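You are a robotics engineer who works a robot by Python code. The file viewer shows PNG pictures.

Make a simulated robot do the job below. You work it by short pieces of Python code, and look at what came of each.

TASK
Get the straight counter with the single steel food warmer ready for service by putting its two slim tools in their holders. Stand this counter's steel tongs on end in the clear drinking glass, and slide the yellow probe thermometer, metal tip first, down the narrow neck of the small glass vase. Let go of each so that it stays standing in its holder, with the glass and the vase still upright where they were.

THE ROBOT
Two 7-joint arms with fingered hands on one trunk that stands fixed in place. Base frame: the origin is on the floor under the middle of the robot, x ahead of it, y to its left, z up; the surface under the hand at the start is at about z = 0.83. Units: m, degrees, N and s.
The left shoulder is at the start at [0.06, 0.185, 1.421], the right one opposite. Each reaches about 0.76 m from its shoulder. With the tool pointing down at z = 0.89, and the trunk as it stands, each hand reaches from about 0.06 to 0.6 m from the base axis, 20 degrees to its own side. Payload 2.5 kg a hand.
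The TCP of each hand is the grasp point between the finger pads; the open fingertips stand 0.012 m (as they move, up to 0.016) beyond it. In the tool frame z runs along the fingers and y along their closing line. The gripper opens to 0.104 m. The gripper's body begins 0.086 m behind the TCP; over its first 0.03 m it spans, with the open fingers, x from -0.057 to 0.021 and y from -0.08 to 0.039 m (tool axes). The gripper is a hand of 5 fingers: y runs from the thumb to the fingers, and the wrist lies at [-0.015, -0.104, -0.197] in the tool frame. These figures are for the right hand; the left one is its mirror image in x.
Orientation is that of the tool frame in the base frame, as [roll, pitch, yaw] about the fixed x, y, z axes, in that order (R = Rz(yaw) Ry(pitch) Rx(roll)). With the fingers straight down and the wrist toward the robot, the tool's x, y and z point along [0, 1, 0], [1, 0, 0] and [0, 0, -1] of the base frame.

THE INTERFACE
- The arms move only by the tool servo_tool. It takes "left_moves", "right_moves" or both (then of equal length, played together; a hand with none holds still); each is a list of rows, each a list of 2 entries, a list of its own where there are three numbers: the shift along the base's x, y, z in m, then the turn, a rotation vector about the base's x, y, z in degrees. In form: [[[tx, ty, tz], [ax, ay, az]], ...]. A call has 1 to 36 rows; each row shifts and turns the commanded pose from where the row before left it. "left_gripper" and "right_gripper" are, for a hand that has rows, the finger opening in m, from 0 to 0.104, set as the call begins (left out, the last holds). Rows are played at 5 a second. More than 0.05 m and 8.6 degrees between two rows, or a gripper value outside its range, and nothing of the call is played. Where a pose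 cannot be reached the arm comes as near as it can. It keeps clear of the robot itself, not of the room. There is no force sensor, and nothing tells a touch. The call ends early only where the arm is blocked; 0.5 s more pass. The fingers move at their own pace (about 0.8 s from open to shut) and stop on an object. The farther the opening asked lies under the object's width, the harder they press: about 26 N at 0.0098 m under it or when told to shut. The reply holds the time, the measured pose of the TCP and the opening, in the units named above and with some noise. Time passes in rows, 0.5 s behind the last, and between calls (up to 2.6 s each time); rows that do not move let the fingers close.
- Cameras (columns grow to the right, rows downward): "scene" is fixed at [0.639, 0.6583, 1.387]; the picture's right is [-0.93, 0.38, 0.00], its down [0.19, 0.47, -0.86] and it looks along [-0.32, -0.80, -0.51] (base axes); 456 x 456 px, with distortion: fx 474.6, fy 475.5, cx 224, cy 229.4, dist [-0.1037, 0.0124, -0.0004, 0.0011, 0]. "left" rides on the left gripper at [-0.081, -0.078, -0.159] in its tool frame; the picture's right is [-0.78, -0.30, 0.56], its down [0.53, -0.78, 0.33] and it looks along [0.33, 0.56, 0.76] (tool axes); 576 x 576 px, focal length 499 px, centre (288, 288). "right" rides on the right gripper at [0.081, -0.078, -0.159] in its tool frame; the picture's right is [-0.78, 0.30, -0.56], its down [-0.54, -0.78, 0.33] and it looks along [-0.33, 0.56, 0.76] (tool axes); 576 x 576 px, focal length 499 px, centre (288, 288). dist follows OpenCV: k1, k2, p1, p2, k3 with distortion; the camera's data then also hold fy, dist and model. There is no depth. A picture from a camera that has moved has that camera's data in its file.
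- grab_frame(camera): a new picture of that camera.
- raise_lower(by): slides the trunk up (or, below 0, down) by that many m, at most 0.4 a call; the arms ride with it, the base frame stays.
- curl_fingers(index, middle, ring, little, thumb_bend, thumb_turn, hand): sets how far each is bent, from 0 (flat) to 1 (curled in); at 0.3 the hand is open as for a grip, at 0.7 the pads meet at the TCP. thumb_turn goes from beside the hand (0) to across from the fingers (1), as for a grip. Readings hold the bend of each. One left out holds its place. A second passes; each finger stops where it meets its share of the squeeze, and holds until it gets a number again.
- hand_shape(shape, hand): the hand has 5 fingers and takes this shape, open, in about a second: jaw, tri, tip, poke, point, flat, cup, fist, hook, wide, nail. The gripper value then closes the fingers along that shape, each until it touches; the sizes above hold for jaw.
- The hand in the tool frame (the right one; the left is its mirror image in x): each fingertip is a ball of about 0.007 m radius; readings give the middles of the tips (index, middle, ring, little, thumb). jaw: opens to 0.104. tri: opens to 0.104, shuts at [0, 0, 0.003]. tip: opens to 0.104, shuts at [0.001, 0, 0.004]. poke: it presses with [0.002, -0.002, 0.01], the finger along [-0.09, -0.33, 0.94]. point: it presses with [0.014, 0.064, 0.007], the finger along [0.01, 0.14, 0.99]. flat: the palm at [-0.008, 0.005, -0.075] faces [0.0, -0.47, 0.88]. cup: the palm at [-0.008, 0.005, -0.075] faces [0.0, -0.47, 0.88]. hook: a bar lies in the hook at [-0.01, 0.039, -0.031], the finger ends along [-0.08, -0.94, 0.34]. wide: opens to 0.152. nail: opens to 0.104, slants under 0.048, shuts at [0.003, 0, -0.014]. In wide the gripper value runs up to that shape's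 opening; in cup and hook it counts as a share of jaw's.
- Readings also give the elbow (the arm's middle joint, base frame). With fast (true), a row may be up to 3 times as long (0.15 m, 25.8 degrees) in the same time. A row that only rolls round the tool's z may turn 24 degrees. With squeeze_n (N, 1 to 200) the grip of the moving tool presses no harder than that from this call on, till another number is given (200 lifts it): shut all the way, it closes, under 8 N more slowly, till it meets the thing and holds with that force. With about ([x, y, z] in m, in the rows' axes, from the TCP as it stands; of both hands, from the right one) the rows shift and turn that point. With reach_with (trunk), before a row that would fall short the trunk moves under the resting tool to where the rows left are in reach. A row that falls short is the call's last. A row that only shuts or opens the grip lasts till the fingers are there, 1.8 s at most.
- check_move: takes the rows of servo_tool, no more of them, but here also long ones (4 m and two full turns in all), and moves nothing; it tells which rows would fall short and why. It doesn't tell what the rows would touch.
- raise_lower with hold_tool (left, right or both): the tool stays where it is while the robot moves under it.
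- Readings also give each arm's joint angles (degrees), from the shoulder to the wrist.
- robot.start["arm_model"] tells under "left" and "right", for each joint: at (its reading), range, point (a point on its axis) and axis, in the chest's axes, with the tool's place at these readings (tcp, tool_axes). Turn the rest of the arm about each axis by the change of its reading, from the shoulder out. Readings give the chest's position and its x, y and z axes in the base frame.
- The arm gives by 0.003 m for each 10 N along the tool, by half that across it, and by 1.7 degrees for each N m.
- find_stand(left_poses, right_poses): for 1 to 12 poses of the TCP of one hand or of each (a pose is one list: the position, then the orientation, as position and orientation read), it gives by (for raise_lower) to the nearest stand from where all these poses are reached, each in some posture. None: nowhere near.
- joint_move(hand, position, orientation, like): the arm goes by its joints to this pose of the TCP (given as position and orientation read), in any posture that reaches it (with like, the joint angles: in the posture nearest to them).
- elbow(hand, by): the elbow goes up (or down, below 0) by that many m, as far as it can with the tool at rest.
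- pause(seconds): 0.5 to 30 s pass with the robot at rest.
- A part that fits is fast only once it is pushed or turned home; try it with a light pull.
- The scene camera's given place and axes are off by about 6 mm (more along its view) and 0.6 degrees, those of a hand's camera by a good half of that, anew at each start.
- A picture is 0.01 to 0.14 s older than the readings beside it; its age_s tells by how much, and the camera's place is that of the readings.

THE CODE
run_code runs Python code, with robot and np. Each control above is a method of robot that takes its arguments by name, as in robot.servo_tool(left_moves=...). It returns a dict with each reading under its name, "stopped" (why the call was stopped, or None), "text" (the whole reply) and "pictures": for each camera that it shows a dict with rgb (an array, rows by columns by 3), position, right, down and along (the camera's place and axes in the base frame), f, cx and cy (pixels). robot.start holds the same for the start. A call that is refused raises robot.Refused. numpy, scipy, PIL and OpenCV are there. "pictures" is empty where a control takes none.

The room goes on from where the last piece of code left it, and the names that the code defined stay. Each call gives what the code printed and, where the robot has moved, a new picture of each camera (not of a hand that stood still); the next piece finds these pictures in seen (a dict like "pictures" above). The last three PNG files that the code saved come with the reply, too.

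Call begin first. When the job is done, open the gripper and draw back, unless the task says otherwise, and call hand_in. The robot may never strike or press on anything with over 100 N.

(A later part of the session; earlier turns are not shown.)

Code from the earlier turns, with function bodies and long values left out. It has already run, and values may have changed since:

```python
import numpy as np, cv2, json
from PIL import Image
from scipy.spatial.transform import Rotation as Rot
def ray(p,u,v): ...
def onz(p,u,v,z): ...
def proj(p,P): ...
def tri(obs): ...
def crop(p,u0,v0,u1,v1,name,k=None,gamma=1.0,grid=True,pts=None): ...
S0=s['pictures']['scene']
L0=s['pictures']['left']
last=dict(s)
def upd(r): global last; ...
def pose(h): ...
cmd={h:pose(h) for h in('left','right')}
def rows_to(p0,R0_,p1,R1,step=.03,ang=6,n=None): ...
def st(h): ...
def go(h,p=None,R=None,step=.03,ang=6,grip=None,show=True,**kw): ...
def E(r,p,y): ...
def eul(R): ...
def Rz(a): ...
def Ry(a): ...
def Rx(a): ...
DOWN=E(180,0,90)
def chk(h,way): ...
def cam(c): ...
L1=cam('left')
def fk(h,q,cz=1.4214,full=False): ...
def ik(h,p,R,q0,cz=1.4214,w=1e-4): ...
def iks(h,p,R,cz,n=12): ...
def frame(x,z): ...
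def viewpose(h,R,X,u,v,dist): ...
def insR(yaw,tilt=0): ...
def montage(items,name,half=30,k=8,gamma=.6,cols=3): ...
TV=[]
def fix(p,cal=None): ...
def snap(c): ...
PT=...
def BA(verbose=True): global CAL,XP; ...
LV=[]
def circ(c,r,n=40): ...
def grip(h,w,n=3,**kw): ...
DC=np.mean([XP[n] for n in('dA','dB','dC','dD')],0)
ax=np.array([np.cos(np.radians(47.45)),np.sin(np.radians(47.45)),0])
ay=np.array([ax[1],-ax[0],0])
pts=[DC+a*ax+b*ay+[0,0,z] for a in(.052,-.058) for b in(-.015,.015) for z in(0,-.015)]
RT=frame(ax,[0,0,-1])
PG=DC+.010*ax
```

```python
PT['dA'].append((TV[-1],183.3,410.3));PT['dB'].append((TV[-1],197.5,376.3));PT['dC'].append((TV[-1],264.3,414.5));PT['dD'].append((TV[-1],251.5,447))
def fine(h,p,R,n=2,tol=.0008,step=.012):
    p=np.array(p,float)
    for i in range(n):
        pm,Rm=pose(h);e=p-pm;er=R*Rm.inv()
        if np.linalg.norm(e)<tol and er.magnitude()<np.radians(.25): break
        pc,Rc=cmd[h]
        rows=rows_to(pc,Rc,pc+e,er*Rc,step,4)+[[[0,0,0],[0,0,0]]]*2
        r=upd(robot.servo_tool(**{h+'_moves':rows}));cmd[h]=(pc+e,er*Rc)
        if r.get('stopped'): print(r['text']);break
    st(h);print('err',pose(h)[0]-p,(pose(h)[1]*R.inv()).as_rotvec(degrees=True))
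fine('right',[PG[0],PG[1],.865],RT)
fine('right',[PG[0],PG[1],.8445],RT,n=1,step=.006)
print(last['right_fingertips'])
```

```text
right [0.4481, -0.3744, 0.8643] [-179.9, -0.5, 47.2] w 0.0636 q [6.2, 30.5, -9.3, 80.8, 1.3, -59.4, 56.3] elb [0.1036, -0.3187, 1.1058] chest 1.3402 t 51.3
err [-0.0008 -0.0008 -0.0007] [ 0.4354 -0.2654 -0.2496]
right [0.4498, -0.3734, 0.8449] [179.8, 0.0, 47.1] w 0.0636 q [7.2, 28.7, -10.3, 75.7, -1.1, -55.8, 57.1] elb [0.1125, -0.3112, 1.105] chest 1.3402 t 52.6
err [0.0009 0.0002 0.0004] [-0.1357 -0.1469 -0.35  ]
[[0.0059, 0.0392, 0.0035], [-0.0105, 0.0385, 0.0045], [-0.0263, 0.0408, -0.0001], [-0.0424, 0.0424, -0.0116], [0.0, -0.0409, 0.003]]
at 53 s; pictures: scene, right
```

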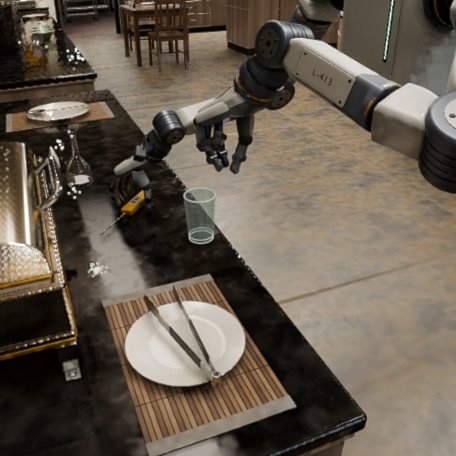

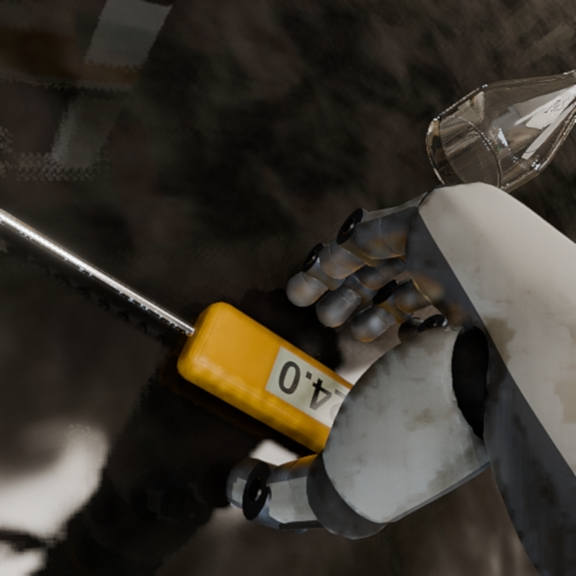

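```python
def rel(h,d,step=.01,**kw):
    p,R=cmd[h];return go(h,p+np.array(d),R,step=step,**kw)
rel('right',[0,0,-.002])
TV.append(snap('right'))
grip('right',.04,n=2,squeeze_n=12)
grip('right',0.0,n=5,squeeze_n=12);st('right')
```

```text
right [0.4493, -0.3726, 0.8429] [179.8, 0.0, 47.1] w 0.0636 q [7.3, 28.5, -10.4, 75.3, -1.3, -55.4, 57.2] elb [0.1125, -0.3112, 1.105] chest 1.3402 t 53.1
right w 0.0396 bend [0.54, 0.55, 0.55, 0.55, 0.54, 1.0] 
 [[0.006, 0.0274, 0.0042], [-0.0108, 0.0266, 0.0039], [-0.0269, 0.0266, 0.0005], [-0.0421, 0.0299, -0.0121], [0.0002, -0.0278, 0.0029]]
right w 0.0239 bend [0.61, 0.62, 0.63, 0.67, 0.59, 1.0] 
 [[0.0059, 0.0185, 0.0043], [-0.0105, 0.0176, 0.0032], [-0.0275, 0.0178, -0.0001], [-0.0416, 0.0141, -0.0116], [0.0016, -0.0219, 0.0029]]
right [0.4492, -0.3726, 0.8426] [179.8, 0.0, 47.1] w 0.0239 q [7.3, 28.5, -10.4, 75.2, -1.3, -55.4, 57.2] elb [0.1125, -0.3112, 1.105] chest 1.3402 t 56.3
at 56 s; pictures: scene, right
```

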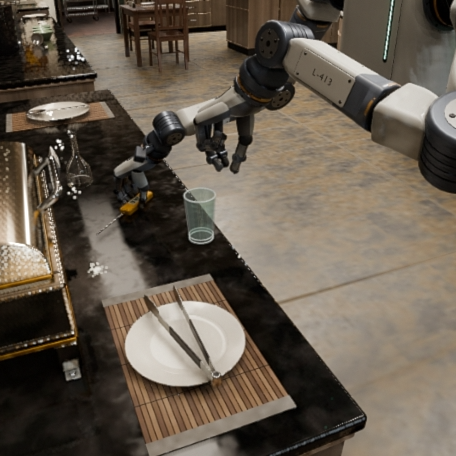

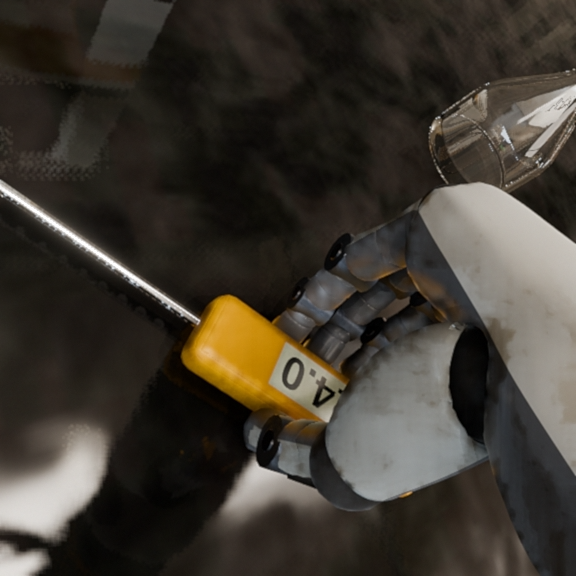

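```python
G0=snap('right')
rel('right',[0,0,.03],step=.006)
rel('right',[0,0,.07],step=.015)
G1=snap('right');print(last['right_fingertips'])
```

```text
right [0.4491, -0.373, 0.8735] [179.8, 0.0, 47.1] w 0.0231 q [6.2, 31.5, -10.1, 82.8, 1.6, -61.4, 57.0] elb [0.1062, -0.3239, 1.1075] chest 1.3401 t 57.9
right [0.449, -0.3722, 0.9444] [179.8, 0.0, 47.1] w 0.0231 q [6.1, 35.7, -6.2, 96.6, 6.9, -74.7, 53.9] elb [0.1036, -0.3383, 1.1218] chest 1.3401 t 59.2
[[0.0059, 0.0185, 0.0043], [-0.0105, 0.0176, 0.0032], [-0.0267, 0.0135, -0.0004], [-0.0416, 0.0141, -0.0116], [0.0, -0.0219, 0.0028]]
at 59 s; pictures: scene, right
```

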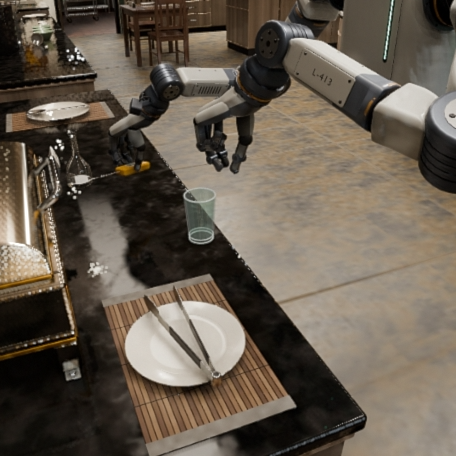

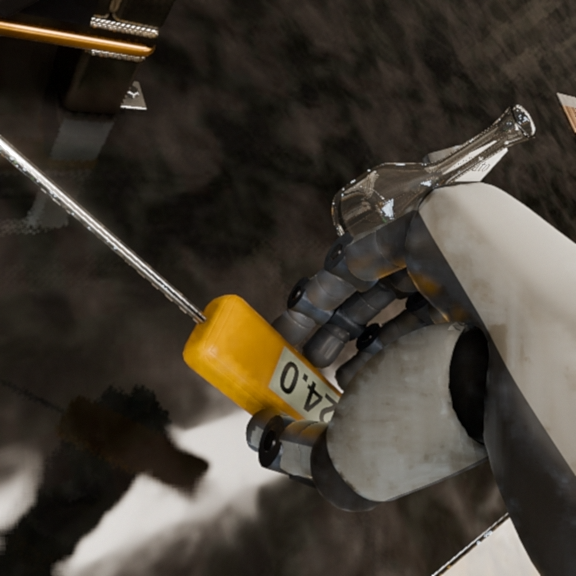

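```python
go('left',[.38,-.08,1.08],Rz(-70)*DOWN)
A=snap('left');G2=snap('right')
u,v=proj(fix(A),pose('right')[0])[0];print(u,v)
crop(A,max(0,int(u)-170),max(0,int(v)-90),min(576,int(u)+90),int(v)+130,'a.png',gamma=.7)
```

```text
left [0.3811, -0.0792, 1.0787] [-179.7, -0.1, 19.8] w 0.0103 q [59.3, 21.2, -68.9, 107.3, 59.9, -69.4, 7.2] elb [0.286, 0.2645, 1.2113] chest 1.3401 t 60.3
301.7600839611457 95.05858731831012
at 60 s; pictures: scene, left, a.png
```

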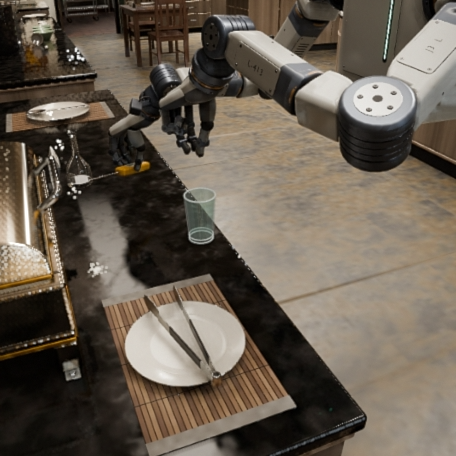

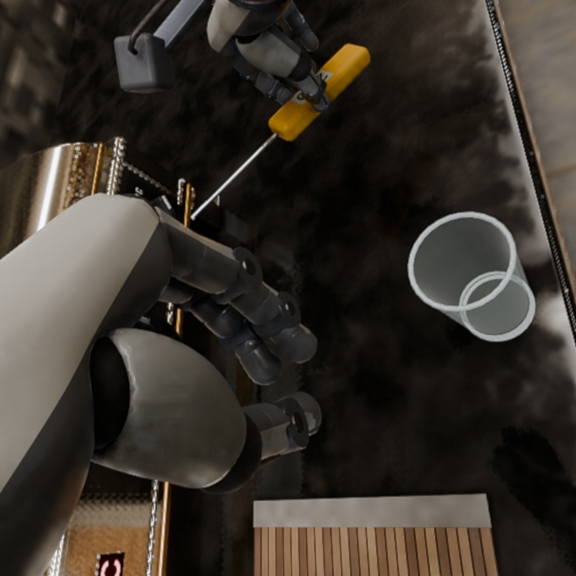

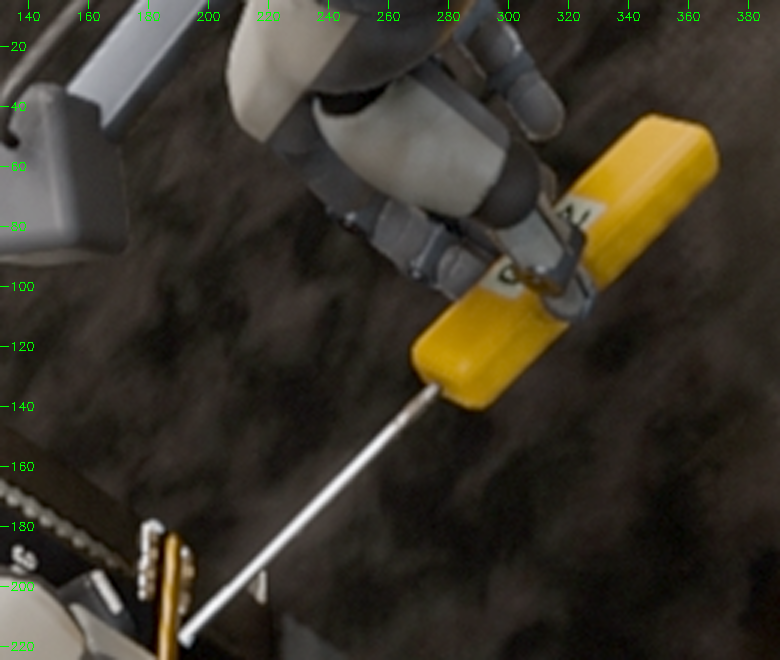

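```python
def totool(h,X,p=None):
    P,R=p['poses'][h] if p else pose(h);return R.inv().apply(np.array(X)-P)
neck,res=tri([(fix(A),275.5,134),(fix(G2),203,319)]);print(neck,res,totool('right',neck))
o,d1=ray(fix(G2),203,319);_,d2=ray(fix(G2),0,143);n=np.cross(d1,d2)
o2,d=ray(fix(A),192,217);tip=o2+d*((o-o2)@n)/(d@n);print(tip,totool('right',tip),np.linalg.norm(tip-neck))
dd=totool('right',tip)-totool('right',neck);print(dd/np.linalg.norm(dd))
print(np.abs(G1['rgb'].astype(int)-G2['rgb'])[140:420,0:330].mean())
```

```text
[ 0.4786 -0.3452  0.9427] [array([ 0.4, -1. ]), array([-2.3, -1.2])] [0.04   0.0033 0.0012]
[ 0.5535 -0.2721  0.967 ] [ 0.1445  0.0084 -0.023 ] 0.10740598267387948
[ 0.973   0.048  -0.2259]
1.8467712842712842
at 60 s; pictures: none, as the robot has not moved
```

```python
go('left',[.38,-.03,1.08],Rz(-70)*DOWN)
p,R=cmd['right']
Rl=R*Rot.from_euler('y',-13,degrees=True);print(Rl.apply(dd/np.linalg.norm(dd)))
go('right',[p[0],p[1],.88],Rl,step=.015,ang=3)
cz=Rl.apply([0,0,.0103])[2];print(cz)
go('right',[p[0],p[1],.8505],Rl,step=.005)
A=snap('left');G3=snap('right');print(last['right_fingertips'])
```

```text
left [0.3802, -0.0306, 1.0785] [179.9, -0.1, 19.9] w 0.0103 q [57.3, 31.2, -66.1, 113.1, 64.2, -68.1, 2.8] elb [0.2647, 0.3065, 1.2164] chest 1.3401 t 61.1
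[ 0.7127  0.7015 -0.0039]
right [0.4493, -0.3731, 0.88] [179.9, 13.3, 47.6] w 0.0231 q [14.0, 29.0, -17.1, 78.8, -6.3, -73.3, 54.2] elb [0.1375, -0.3108, 1.1148] chest 1.3401 t 62.6
-0.010023796219397588
right [0.4492, -0.3745, 0.8513] [179.9, 13.2, 47.5] w 0.0227 q [14.7, 26.8, -18.1, 71.6, -8.6, -67.5, 56.3] elb [0.137, -0.3013, 1.1081] chest 1.3401 t 64.1
[[0.0059, 0.0185, 0.0043], [-0.0113, 0.0179, 0.0049], [-0.0276, 0.0135, 0.0005], [-0.0416, 0.0141, -0.0116], [0.0, -0.0219, 0.0028]]
at 64 s; pictures: scene, right, left
```

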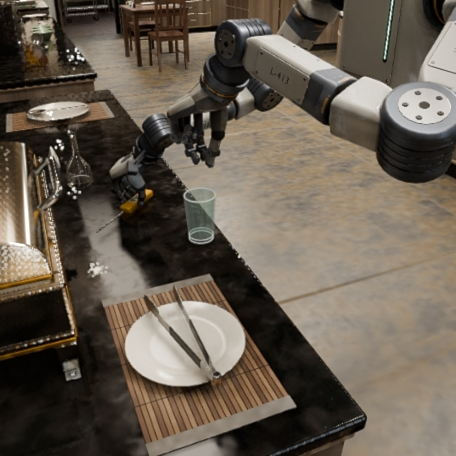

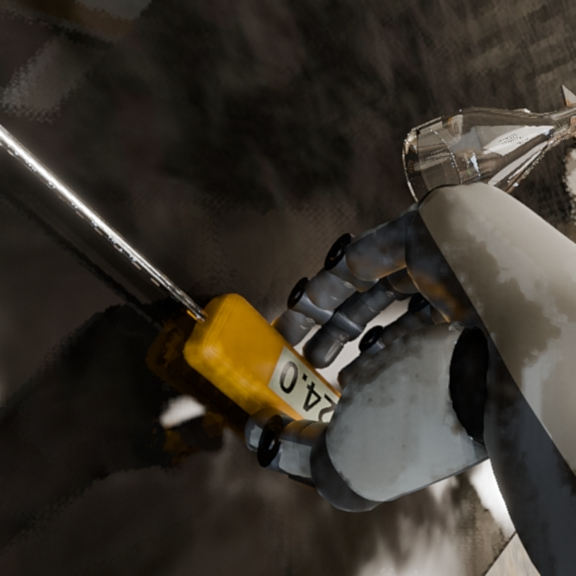

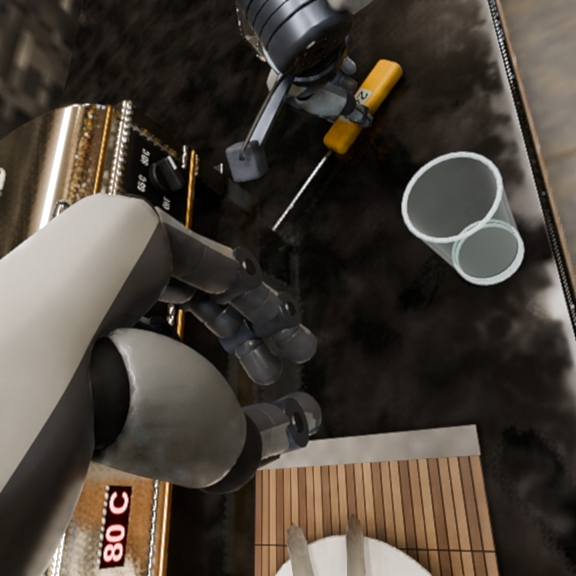

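```python
def probe_v(p,cols=(10,60,110,160)):
    g=p['rgb'].astype(float).mean(2);out=[]
    for c in cols:
        col=g[100:340,c];i=np.argmax(np.convolve(col,np.ones(9)/9,'same'));out.append(int(i+100))
    return out
print(probe_v(G3))
for i in range(2):
    rel('right',[0,0,-.002]);G4=snap('right');print(probe_v(G4),last['right_fingertips'])
```

```text
[142, 187, 233, 277]
right [0.4492, -0.3741, 0.8493] [179.8, 13.3, 47.5] w 0.0227 q [14.8, 26.6, -18.2, 71.0, -8.8, -67.1, 56.5] elb [0.142, -0.303, 1.1078] chest 1.3401 t 64.6
[142, 188, 233, 278] [[0.0059, 0.0185, 0.0043], [-0.0113, 0.0179, 0.0049], [-0.0276, 0.0135, 0.0005], [-0.0416, 0.0141, -0.0116], [0.0, -0.0219, 0.0028]]
right [0.4497, -0.3733, 0.8479] [179.7, 13.3, 47.5] w 0.0221 q [14.9, 26.5, -18.3, 70.6, -9.0, -66.8, 56.6] elb [0.142, -0.303, 1.1078] chest 1.3402 t 65.0
[145, 190, 235, 279] [[0.0059, 0.0185, 0.0043], [-0.0113, 0.0179, 0.0049], [-0.0264, 0.0132, 0.0003], [-0.0416, 0.0141, -0.0116], [0.0, -0.0219, 0.0028]]
at 65 s; pictures: scene, right
```

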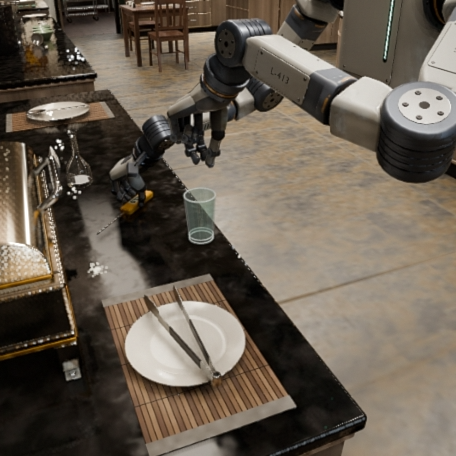

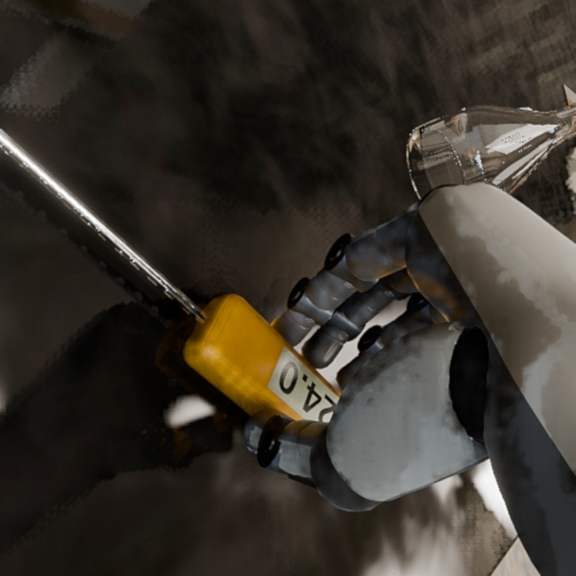

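```python
rel('right',[0,0,-.001])
grip('right',.06,n=4)
p,R=cmd['right']
go('right',[p[0],p[1],.90],RT,step=.012)
upd(robot.hand_shape(shape='tri',hand='right'));grip('right',.06)
T5=snap('right');A=snap('left')
crop(fix(T5),100,280,340,500,'a.png')
```

```text
right [0.4499, -0.3732, 0.8477] [179.7, 13.2, 47.4] w 0.022 q [15.0, 26.4, -18.3, 70.4, -9.2, -66.8, 56.7] elb [0.1419, -0.2999, 1.1083] chest 1.3402 t 65.4
right w 0.0584 bend [0.47, 0.47, 0.47, 0.47, 0.49, 1.0] 
 [[0.007, 0.0377, 0.0038], [-0.0118, 0.0378, 0.0046], [-0.0276, 0.0368, 0.0001], [-0.0428, 0.0404, -0.0116], [0.0, -0.0386, 0.0027]]
right [0.4503, -0.3733, 0.9021] [179.8, -0.1, 47.6] w 0.0584 q [5.9, 34.3, -9.7, 88.5, 4.5, -66.2, 56.4] elb [0.1023, -0.3328, 1.1208] chest 1.3409 t 68.7
right w 0.0589 bend [0.47, 0.47, 0.95, 0.96, 0.47, 1.0] 
 [[0.0084, 0.0367, 0.0036], [-0.0086, 0.0372, 0.0036], [-0.0242, -0.0071, -0.056], [-0.0358, -0.0078, -0.0608], [0.0001, -0.0386, 0.0029]]
at 71 s; pictures: scene, right, a.png
```

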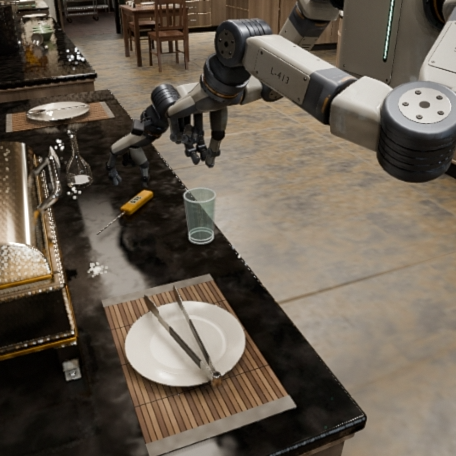

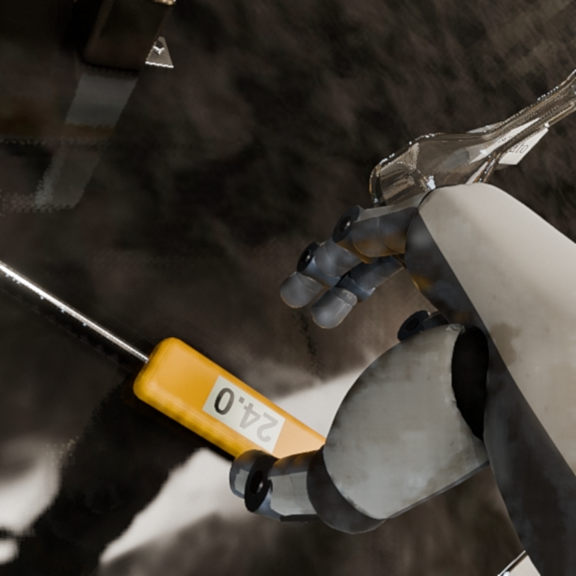

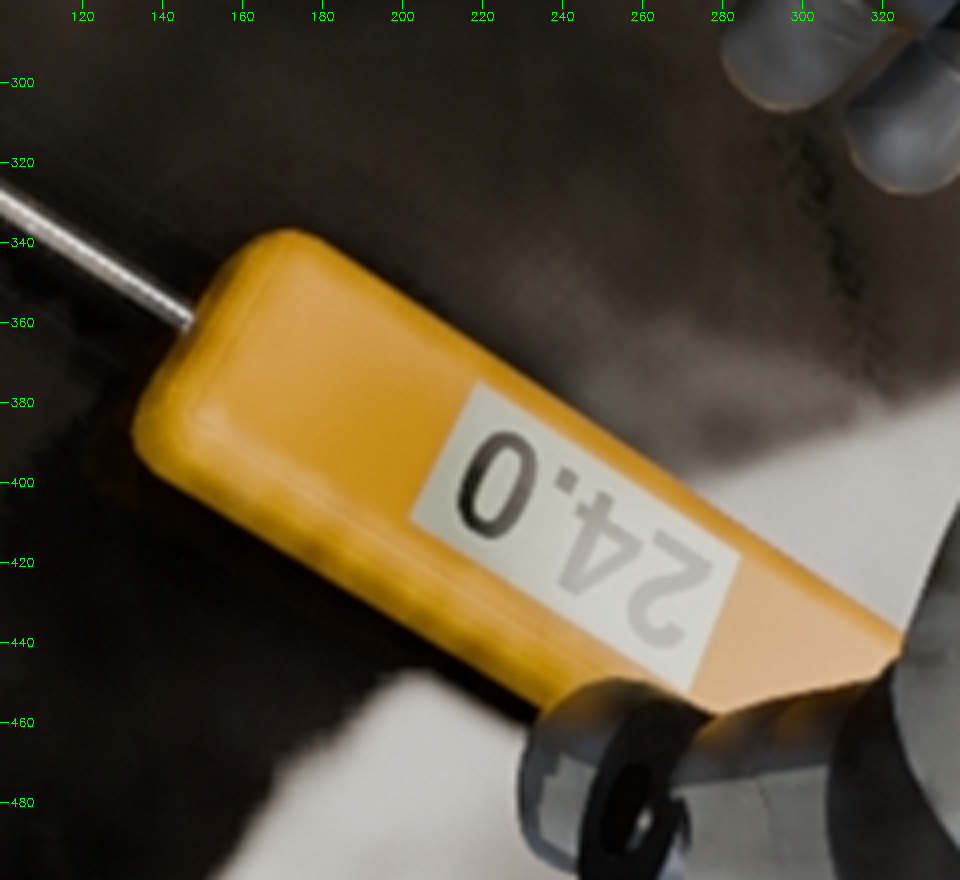

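```python
BA(False)
zt=np.mean([XP[n][2] for n in('dA','dB','dC','dD')])
cs=[onz(fix(T5),u,v,zt) for u,v in[(201.7,409.2),(218.7,374.5),(285,417.7),(272.2,453)]]
DC=np.mean(cs,0);a_=cs[0]+cs[1]-cs[2]-cs[3];print(DC,np.degrees(np.arctan2(a_[1],a_[0])),np.linalg.norm(a_)/2)
a2=onz(fix(T5),0,265,zt-.0075)-onz(fix(T5),147,360,zt-.0075);print(np.degrees(np.arctan2(a2[1],a2[0])))
ax=a2/np.linalg.norm(a2);RT=frame(ax,[0,0,-1]);PG=DC+.005*ax
fine('right',[PG[0],PG[1],.86],RT)
fine('right',[PG[0],PG[1],.8445],RT,n=1,step=.006)
for i in range(3):
    rel('right',[0,0,-.0015]);print(cmd['right'][0],last['right_fingertips'])
```

```text
{'left': array([ 0.0028, -0.0017,  0.001 , -0.0026,  0.0039,  0.0049]), 'right': array([-0.0024, -0.0002,  0.0009, -0.0068, -0.0018, -0.0046]), 'scene': array([ 0.0061,  0.0135, -0.0045,  0.0015,  0.0038,  0.0074])}
vm [ 0.5539 -0.5762  0.979 ] sd [0.0006 0.0005 0.0007] 
tip [ 0.5511 -0.2624  0.8377] sd [0.0009 0.0005 0.0013] 
dA [ 0.449  -0.3599  0.8461] sd [0.0005 0.0005 0.0012] 
dB [ 0.4626 -0.3719  0.8463] sd [0.0006 0.0005 0.0012] 
dC [ 0.4344 -0.4021  0.8466] sd [0.0005 0.0005 0.0012] 
dD [ 0.4215 -0.3897  0.8461] sd [0.0005 0.0005 0.0012] 
grim [ 0.3402 -0.1787  0.9336] sd [0.0006 0.0006 0.001 ] 
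c1 [ 0.594  -0.7129  0.8308] sd [0.0011 0.0013 0.0019] 
c2 [ 0.5926 -0.7931  0.8322] sd [0.0011 0.0016 0.0018] 
c3 [ 0.625  -0.7119  0.833 ] sd [0.0016 0.0015 0.0025] 
c4 [ 0.6117 -0.7937  0.8724] sd [0.0011 0.0016 0.0012] 
hinge [0.4713 0.2332 0.866 ] sd [0.0009 0.0008 0.0021] 
fe [0.5032 0.1125 0.8634] sd [0.0017 0.0007 0.0033] 
ne [0.4676 0.1086 0.8639] sd [0.0013 0.0006 0.0032] 
fs [0.4844 0.2012 0.8585] sd [0.002  0.001  0.0043] 
ns [0.4684 0.1991 0.8625] sd [0.0018 0.001  0.0042] 
feb [0.5021 0.1121 0.8473] sd [0.0018 0.0007 0.0035] 
neb [0.4665 0.1085 0.8476] sd [0.0013 0.0006 0.0033] 
ft [0.5206 0.0255 0.8684] sd [0.001  0.0008 0.002 ] 
nt [0.4666 0.0193 0.8682] sd [0.0008 0.0006 0.0017] 
matf [ 0.5855 -0.042   0.8313] sd [0.0008 0.0005 0.0012] 
matn [ 0.3751 -0.0418  0.8313] sd [0.0007 0.0006 0.0013] 
gbase [ 0.3414 -0.1795  0.8294] sd [0.0007 0.0006 0.0013] 
[ 0.4408 -0.3826  0.8463] 44.48554200873873 0.041075241795760546
43.81390576284992
right [0.4457, -0.3789, 0.8592] [-179.9, 0.0, 44.1] w 0.0593 q [6.5, 30.4, -10.4, 79.3, -0.5, -60.0, 60.1] elb [0.1049, -0.3194, 1.1108] chest 1.3409 t 73.2
err [ 0.0013  0.0002 -0.0008] [0.072  0.0694 0.2861]
right [0.4439, -0.3798, 0.8448] [179.9, 0.0, 43.7] w 0.0593 q [7.0, 29.2, -10.8, 75.8, -2.0, -57.4, 61.0] elb [0.1104, -0.3093, 1.1062] chest 1.3409 t 74.3
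err [-0.0005 -0.0007  0.0003] [-0.0722 -0.0692 -0.1139]
right [0.4429, -0.3789, 0.8437] [179.9, 0.0, 43.7] w 0.0593 q [7.0, 29.2, -10.8, 75.6, -2.0, -57.2, 61.1] elb [0.1104, -0.3093, 1.1062] chest 1.3409 t 74.8
[ 0.4453 -0.3813  0.8425] [[0.0084, 0.0367, 0.0036], [-0.0086, 0.0372, 0.0036], [-0.0242, -0.0071, -0.056], [-0.0358, -0.0078, -0.0608], [0.0001, -0.0386, 0.0029]]
ERR [-0.0027  0.0021  0.0022] 0.10034431880140844 time_s: 75.4
left_position: [0.3806, -0.0313, 1.0781]
left_orientation: [-180.0, -0.1, 20.0]
left_gripper_width: 0.0103
left_shape: tri
left_bend: [0.65, 0.67, 0.95, 0.96, 0.66, 1.0]
left_fingertips: [[-0.0085, 0.0123, 0.004], [0.0094, 0.0117, 0.0045], [0.0249, -0.0061, -0.0542], [0.0374, -0.0082, -0.0625], [0.0006, -0.0129, 0.003]]
left_joint angles: [57.3, 31.1, -66.1, 112.9, 64.1, -68.2, 2.8]
left_elbow: [0.2674, 0.3071, 1.2183]
right_position: [0.4426, -0.3792, 0.8432]
right_orientation: [179.9, 0.0, 43.7]
right_gripper_width: 0.0593
right_shape: tri
right_bend: [0.47, 0.47, 0.95, 0.96, 0.
right [0.4426, -0.3792, 0.8432] [179.9, 0.0, 43.7] w 0.0593 q [7.1, 29.0, -10.8, 75.1, -2.2, -56.9, 61.1] elb [0.1104, -0.3108, 1.1037] chest 1.3409 t 75.4
[ 0.4453 -0.3813  0.841 ] [[0.0084, 0.0367, 0.0036], [-0.0086, 0.0372, 0.0036], [-0.0242, -0.0071, -0.056], [-0.0358, -0.0078, -0.0608], [0.0001, -0.0386, 0.0029]]
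ERR [-0.0023  0.0019  0.0033] 0.13569096683816173 time_s: 75.8
left_position: [0.3804, -0.0311, 1.0782]
left_orientation: [-180.0, -0.1, 20.0]
left_gripper_width: 0.0103
left_shape: tri
left_bend: [0.65, 0.67, 0.95, 0.96, 0.66, 1.0]
left_fingertips: [[-0.0085, 0.0123, 0.004], [0.0094, 0.0117, 0.0045], [0.0249, -0.0061, -0.0542], [0.0374, -0.0082, -0.0625], [0.0006, -0.0129, 0.003]]
left_joint angles: [57.3, 31.1, -66.1, 112.9, 64.1, -68.2, 2.8]
left_elbow: [0.2674, 0.3071, 1.2183]
right_position: [0.443, -0.3794, 0.8428]
right_orientation: [179.9, 0.0, 43.6]
right_gripper_width: 0.0593
right_shape: tri
right_bend: [0.47, 0.47, 0.95, 0.96, 0.4
right [0.443, -0.3794, 0.8428] [179.9, 0.0, 43.6] w 0.0593 q [7.2, 28.9, -10.9, 74.8, -2.3, -56.6, 61.2] elb [0.1096, -0.312, 1.1072] chest 1.341 t 75.8
[ 0.4453 -0.3813  0.8395] [[0.0084, 0.0367, 0.0036], [-0.0086, 0.0372, 0.0036], [-0.0242, -0.0071, -0.056], [-0.0358, -0.0078, -0.0608], [0.0001, -0.0386, 0.0029]]
at 76 s; pictures: scene, right
```

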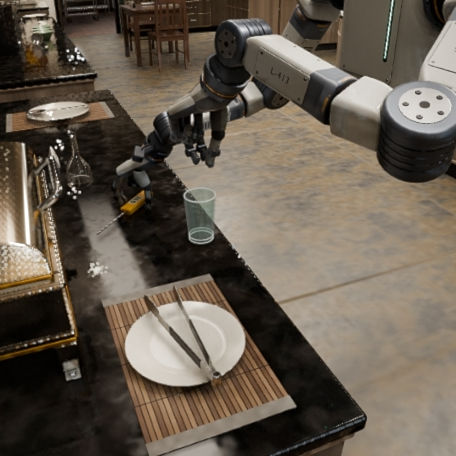

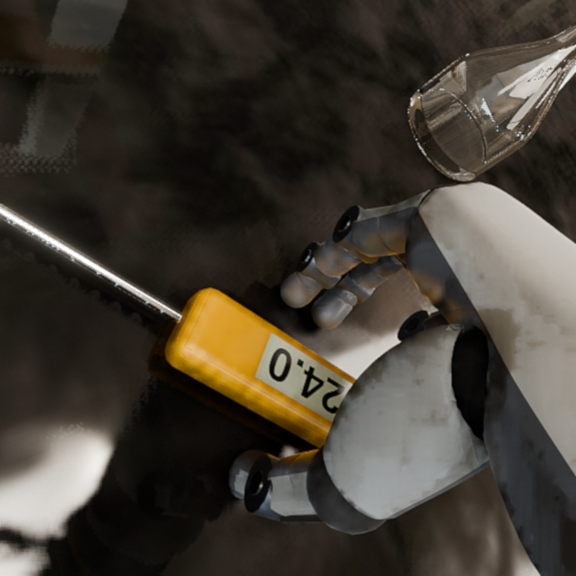

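```python
def go(h,p=None,R=None,step=.03,ang=6,grip=None,show=True,**kw):
    p0,Rc=cmd[h]
    pm,Rm=pose(h)
    if np.linalg.norm(pm-p0)>.012 or (Rm*Rc.inv()).magnitude()>np.radians(3):
        print('cmd differs from measured',pm-p0); p0,Rc=pm,Rm
    p=p0 if p is None else np.array(p,float); R=Rc if R is None else R
    rows=rows_to(p0,Rc,p,R,step,ang)
    while rows:
        a={h+'_moves':rows[:36]}; rows=rows[36:]
        if grip is not None: a[h+'_gripper']=grip
        r=upd(robot.servo_tool(**a,**kw))
        if r.get('stopped'): print(r['text']);break
    cmd[h]=(p,R)
    pm,Rm=pose(h)
    e=np.linalg.norm(pm-p);ea=np.degrees((Rm*R.inv()).magnitude())
    if e>.005 or ea>1.5: print('ERR',pm-p,ea, r['text'][-300:])
    if show: st(h)
    return r
rel('right',[0,0,.0025])
grip('right',.038,n=2,squeeze_n=10)
grip('right',0.0,n=5,squeeze_n=10);st('right')
G0=snap('right');print(probe_v(G0))
rel('right',[0,0,.025],step=.005)
G1=snap('right');print(probe_v(G1),last['right_fingertips'])
Image.fromarray(np.hstack([G0['rgb'],G1['rgb']])).save('a.png')
```

```text
right [0.4423, -0.3806, 0.8419] [-180.0, 0.1, 43.7] w 0.0597 q [6.8, 29.1, -10.7, 75.4, -2.0, -57.0, 61.0] elb [0.1061, -0.3131, 1.1047] chest 1.3409 t 76.3
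right w 0.0375 bend [0.55, 0.55, 0.95, 0.96, 0.55, 1.0] 
 [[0.009, 0.0259, 0.0035], [-0.0095, 0.0259, 0.0043], [-0.0242, -0.0071, -0.056], [-0.0361, -0.0078, -0.0609], [-0.0002, -0.0269, 0.003]]
right w 0.0243 bend [0.62, 0.62, 0.99, 1.0, 0.59, 1.0] 
 [[0.0098, 0.0174, 0.0032], [-0.0095, 0.0179, 0.0039], [-0.025, -0.0076, -0.0619], [-0.0362, -0.0078, -0.0669], [-0.0005, -0.023, 0.0033]]
right [0.4424, -0.3809, 0.842] [-180.0, 0.0, 43.7] w 0.0243 q [6.8, 29.2, -10.7, 75.4, -2.0, -56.9, 61.1] elb [0.1075, -0.3137, 1.1073] chest 1.3409 t 79.7
[226, 254, 283, 312]
right [0.4427, -0.3796, 0.8672] [179.9, 0.0, 43.7] w 0.0239 q [5.8, 30.7, -9.4, 81.5, -0.2, -61.9, 59.8] elb [0.1005, -0.322, 1.1105] chest 1.3409 t 81.2
[226, 253, 282, 311] [[0.0098, 0.0174, 0.0032], [-0.0095, 0.0179, 0.0039], [-0.0253, -0.003, -0.0653], [-0.0369, -0.0068, -0.0697], [-0.0005, -0.023, 0.0033]]
at 81 s; pictures: scene, right, a.png
```

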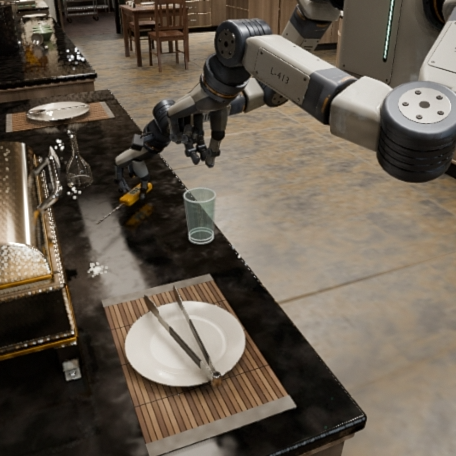

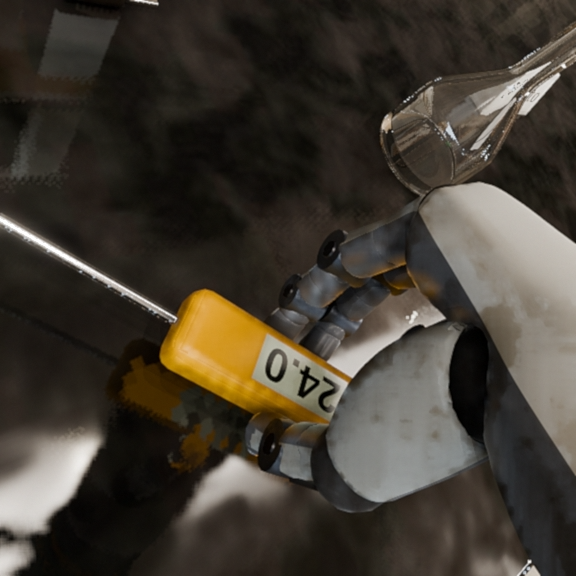

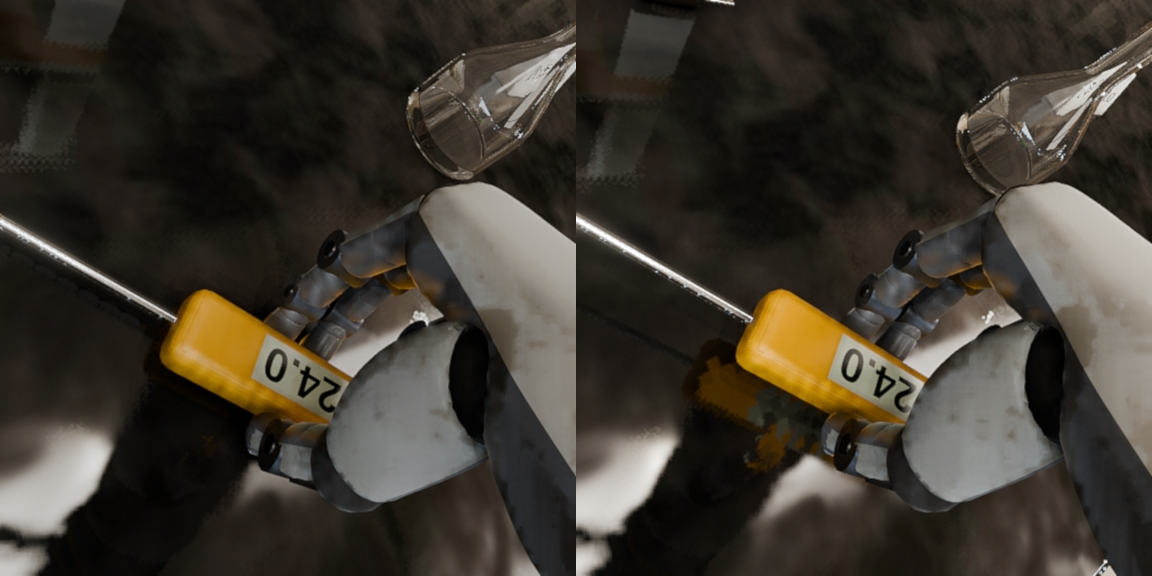

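```python
go('right',[.443,-.38,.95],RT,step=.015)
upd(robot.pause(seconds=.5));IH=[snap('left')];print(probe_v(snap('right')))
go('right',[.45,-.42,1.10],RT,step=.02)
chk('right',[([.47,-.45,1.10],insR(-90,45)),([.48,-.47,1.10],insR(-75,0)),([.554,-.576,1.15],insR(-70,0)),([.554,-.576,1.025],insR(-70,0))])
go('right',[.47,-.45,1.10],insR(-90,45),step=.02,ang=5)
go('right',[.48,-.47,1.10],insR(-75,0),step=.02,ang=5)
upd(robot.pause(seconds=.5));IH.append(snap('left'));G2=snap('right');print(probe_v(G2))
```

```text
right [0.4417, -0.3778, 0.9505] [180.0, 0.1, 43.7] w 0.0239 q [5.5, 36.5, -5.6, 98.3, 6.6, -77.7, 56.8] elb [0.1021, -0.3422, 1.1271] chest 1.3403 t 82.8
[216, 246, 276, 307]
right [0.4494, -0.4185, 1.101] [180.0, 0.1, 43.7] w 0.0239 q [19.0, 47.3, 2.4, 105.9, 21.6, -98.0, 47.2] elb [0.1395, -0.3835, 1.1745] chest 1.3408 t 85.4
every row is in reach
right fingertips at the last pose, as now bent (base frame): [[0.57, -0.573, 1.017], [0.57, -0.573, 1.034], [0.526, -0.515, 1.051], [0.522, -0.511, 1.063], [0.532, -0.586, 1.026]]
right [0.4678, -0.4508, 1.101] [179.7, 44.9, 89.8] w 0.0239 q [19.2, 60.8, -20.1, 108.1, 12.3, -78.4, 11.2] elb [0.1229, -0.416, 1.2189] chest 1.3408 t 88.4
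right [0.4766, -0.4687, 1.1012] [168.7, 89.7, 93.9] w 0.0234 q [9.9, 59.7, -37.2, 101.4, -42.1, -67.7, 17.3] elb [0.0999, -0.4092, 1.1988] chest 1.3408 t 91.5
[335, 254, 279, 158]
at 92 s; pictures: scene, right
```

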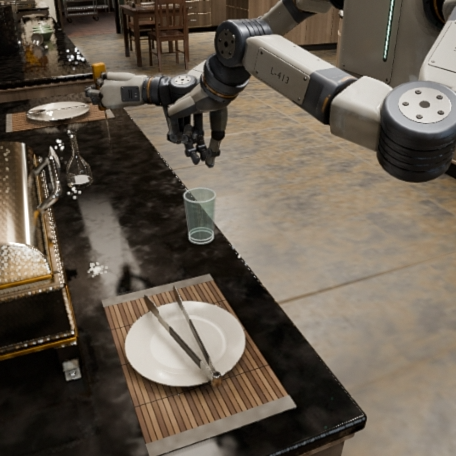

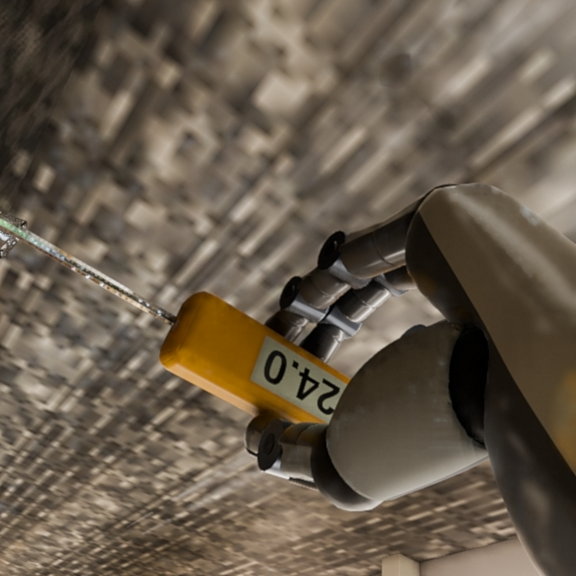

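```python
go('right',[.43,-.62,1.12],insR(-85,0),step=.02,ang=4)
H=XP['hinge'];mid=(XP['fe']+XP['ne'])/2;mt=(XP['ft']+XP['nt'])/2
tx=(H-mt);tx[2]=0;tx/=np.linalg.norm(tx);print(tx)
RG=frame(tx,[0,0,-1]);PTG=H-.15*tx;print(PTG,eul(RG))
go('left',[.44,.06,1.03],Rz(-20)*DOWN,grip=.07)
go('left',[PTG[0],PTG[1],.93],RG,step=.02)
upd(robot.pause(seconds=.5));LV.append(snap('left'))
crop(fix(LV[-1]),200,200,576,576,'a.png',pts=[XP[n] for n in('hinge','fe','ne','fs','ns','feb','neb','ft','nt')])
```

```text
right [0.4274, -0.6203, 1.1206] [-166.8, 89.9, 108.5] w 0.022 q [1.7, 76.2, -31.4, 89.8, -33.9, -60.3, 33.8] elb [0.08, -0.4458, 1.2678] chest 1.3395 t 94.7
[-0.105   0.9945  0.    ]
[0.4871 0.0841 0.866 ] [180.0, 0.0, 96.0292500477003]
left [0.4425, 0.0595, 1.0272] [-179.9, -0.2, 69.8] w 0.0691 q [44.6, 37.3, -61.7, 114.2, 30.9, -74.4, 45.7] elb [0.2225, 0.3332, 1.1871] chest 1.3395 t 97.1
left [0.489, 0.085, 0.9277] [-179.8, -0.2, 96.2] w 0.0691 q [37.2, 26.2, -62.6, 90.8, 11.2, -71.4, 65.5] elb [0.2184, 0.2876, 1.1429] chest 1.3393 t 98.7
at 99 s; pictures: scene, right, left, a.png
```

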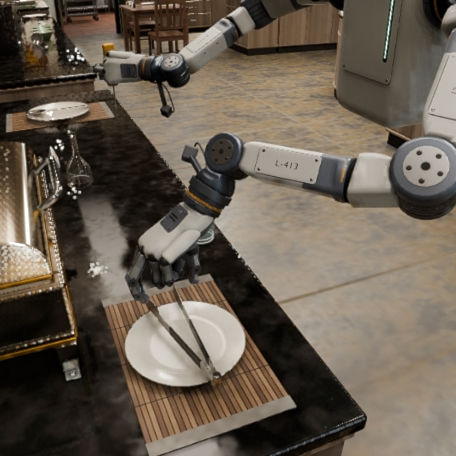

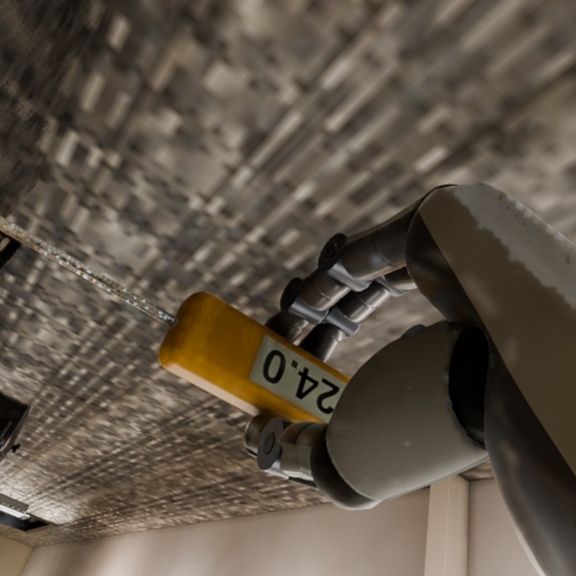

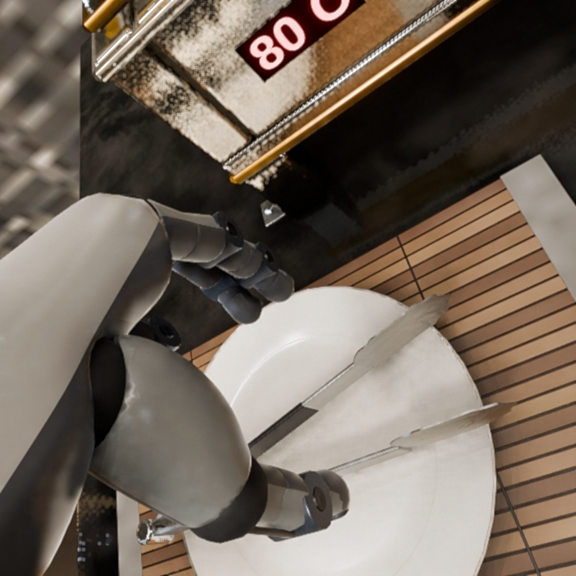

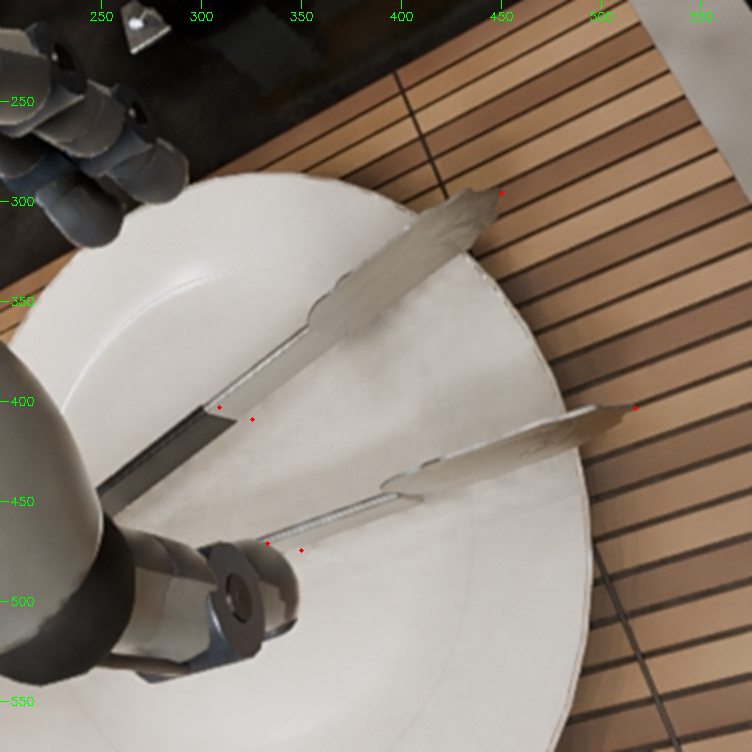

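```python
p=LV[-1]
PT['fe'].append((p,301,402));PT['feb'].append((p,318,409.5));PT['ft'].append((p,449.5,295));PT['nt'].append((p,517,403));PT['hinge'].append((p,144,532));PT['matf'].append((p,541,154))
PT['fp']=[(p,353,362),(LV[0],391,261),(L1,461,233)]
PT['np']=[(p,396,446),(LV[0],452,262),(L1,495,268)]
BA(False)
for n in('fe','feb','fp','np','hinge'): print(n,[np.round(proj(fix(q),XP[n])[0]-[u,v],1) for q,u,v in PT[n]])
```

```text
{'left': array([ 0.0051,  0.0017,  0.0025,  0.0024, -0.0009,  0.0022]), 'right': array([-0.0032, -0.0007,  0.0013, -0.0072, -0.0005, -0.0048]), 'scene': array([ 0.009 ,  0.0134, -0.0032,  0.0004,  0.0007,  0.0071])}
vm [ 0.5543 -0.576   0.9786] sd [0.0006 0.0005 0.0007] 
tip [ 0.5517 -0.2623  0.837 ] sd [0.0009 0.0005 0.0013] 
dA [ 0.4496 -0.3598  0.8457] sd [0.0005 0.0005 0.0012] 
dB [ 0.4632 -0.3717  0.846 ] sd [0.0005 0.0005 0.0012] 
dC [ 0.435  -0.4019  0.8463] sd [0.0005 0.0005 0.0012] 
dD [ 0.4221 -0.3896  0.8458] sd [0.0005 0.0005 0.0012] 
grim [ 0.3408 -0.1778  0.9323] sd [0.0005 0.0005 0.0009] 
c1 [ 0.5942 -0.7127  0.8308] sd [0.0011 0.0013 0.0019] 
c2 [ 0.5928 -0.7928  0.8323] sd [0.0011 0.0016 0.0018] 
c3 [ 0.6253 -0.7117  0.8328] sd [0.0016 0.0015 0.0025] 
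c4 [ 0.6119 -0.7934  0.8724] sd [0.0011 0.0016 0.0012] 
hinge [0.4702 0.2335 0.8664] sd [0.0005 0.0005 0.0012] 
fe [0.5018 0.1141 0.8662] sd [0.0006 0.0005 0.0014] 
ne [0.4678 0.1096 0.8623] sd [0.0013 0.0005 0.0029] 
fs [0.4838 0.2018 0.858 ] sd [0.0019 0.0008 0.004 ] 
ns [0.468  0.1997 0.8617] sd [0.0018 0.0008 0.0039] 
feb [0.5001 0.1138 0.8511] sd [0.0006 0.0005 0.0014] 
neb [0.4666 0.1094 0.8464] sd [0.0013 0.0006 0.0031] 
ft [0.5202 0.0262 0.8667] sd [0.0007 0.0004 0.0014] 
nt [0.4659 0.0199 0.8668] sd [0.0005 0.0004 0.0013] 
matf [ 0.5864 -0.0411  0.8302] sd [0.0006 0.0004 0.0011] 
matn [ 0.3755 -0.0414  0.8307] sd [0.0006 0.0005 0.0012] 
gbase [ 0.3422 -0.1789  0.8284] sd [0.0006 0.0006 0.0012] 
fp [0.5084 0.0793 0.8694] sd [0.0006 0.0005 0.0014] 
np [0.466  0.0729 0.8668] sd [0.0005 0.0004 0.0013] 
fe [array([-1.2, -0.6]), array([-1.4,  0.2]), array([1.1, 0.8])]
feb [array([-0.8, -0.7]), array([-1.3,  0.5]), array([0.8, 0.5])]
fp [array([1. , 0.7]), array([-1. , -0.6]), array([-1.7,  0.1])]
np [array([0.7, 0.4]), array([-0.6, -0.3]), array([-1.3,  0.2])]
hinge [array([-0.1, -0.1]), array([-0.3,  1. ]), array([-0.1, -0.5]), array([ 0.2, -0.3])]
at 99 s; pictures: none, as the robot has not moved
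```

```python
H=XP['hinge'];mt=(XP['ft']+XP['nt'])/2;mp=(XP['fp']+XP['np'])/2
tx=(H-(mt+mp)/2);tx[2]=0;tx/=np.linalg.norm(tx);RG=frame(tx,[0,0,-1]);PTG=H-.143*tx;print(PTG,eul(RG))
fine('left',[PTG[0],PTG[1],.885],RG,n=1)
fine('left',[PTG[0],PTG[1],.8615],RG,n=2,step=.007)
K0=snap('left')
grip('left',.052,n=2,squeeze_n=10)
grip('left',.0,n=6,squeeze_n=10);st('left')
Image.fromarray(K0['rgb']).save('a.png')
```

```text
[0.4856 0.0913 0.8664] [180.0, 0.0, 96.18395136605491]
left [0.4853, 0.0909, 0.8865] [180.0, 0.4, 96.1] w 0.0691 q [34.5, 25.6, -64.8, 84.3, 7.9, -63.3, 68.3] elb [0.2093, 0.2847, 1.1379] chest 1.3395 t 100.5
err [-0.0003 -0.0004  0.0015] [-0.3977 -0.0428 -0.084 ]
left [0.4854, 0.0916, 0.8621] [-179.6, 0.1, 96.1] w 0.0691 q [33.4, 23.7, -65.1, 78.7, 6.5, -59.2, 68.4] elb [0.2067, 0.2776, 1.132] chest 1.3395 t 102.5
err [-0.0002  0.0003  0.0006] [-0.1422  0.387  -0.0843]
left w 0.0511 bend [0.5, 0.5, 0.95, 0.96, 0.5, 1.0] 
 [[-0.009, 0.0335, 0.004], [0.0089, 0.0332, 0.004], [0.0249, -0.0061, -0.0542], [0.0359, -0.0082, -0.0614], [-0.0004, -0.0332, 0.0032]]
left w 0.0219 bend [0.64, 0.66, 1.0, 1.0, 0.61, 1.0] 
 [[-0.0089, 0.0163, 0.0032], [0.0084, 0.0138, 0.0034], [0.025, -0.0077, -0.0634], [0.0371, -0.0061, -0.069], [0.0003, -0.0162, 0.0022]]
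left [0.4855, 0.0914, 0.862] [-179.6, 0.1, 96.1] w 0.0219 q [33.4, 23.7, -65.1, 78.7, 6.5, -59.2, 68.5] elb [0.2067, 0.2776, 1.132] chest 1.3395 t 106.0
at 106 s; pictures: scene, left, a.png
```

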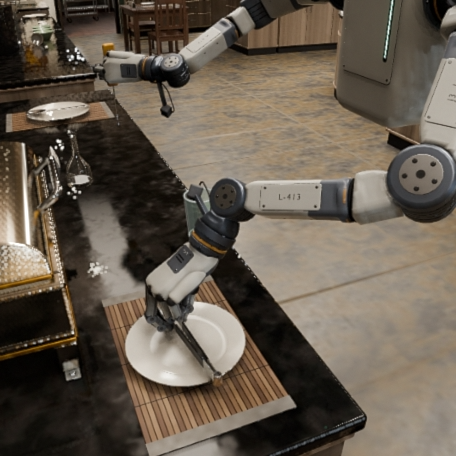

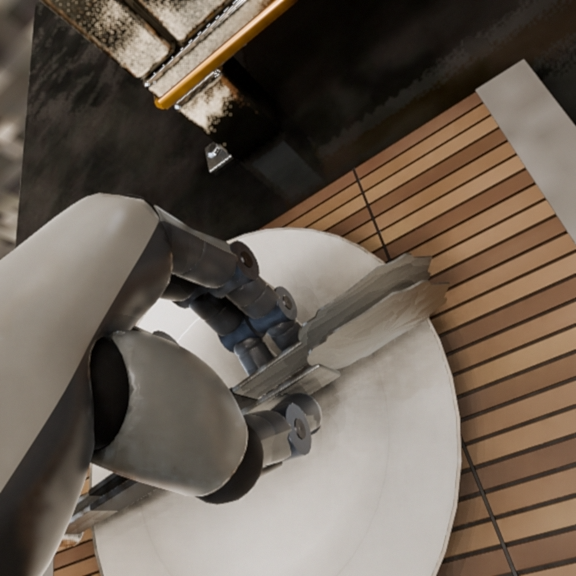

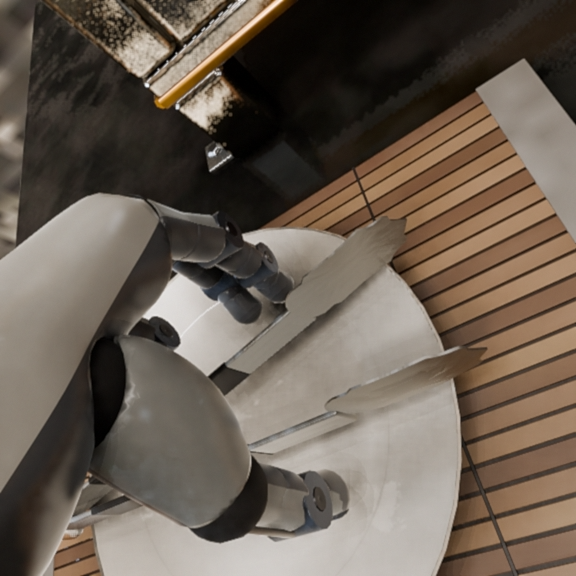

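```python
K1=snap('left')
rel('left',[0,0,.025],step=.005);print(last['left_fingertips'])
K2=snap('left');S2=snap('scene')
Image.fromarray(np.hstack([K1['rgb'],K2['rgb']])).save('a.png')
crop(S2,120,240,260,400,'b.png')
```

```text
left [0.4851, 0.0926, 0.8888] [-179.6, 0.2, 96.1] w 0.007 q [34.3, 25.8, -63.9, 84.8, 8.5, -63.8, 67.1] elb [0.2077, 0.2843, 1.1396] chest 1.3395 t 108.3
[[-0.0075, 0.0082, 0.0028], [0.0081, 0.0067, 0.0031], [0.0252, -0.003, -0.0652], [0.0369, -0.0061, -0.0708], [-0.0002, -0.0114, 0.0017]]
at 108 s; pictures: scene, left, a.png, b.png
```

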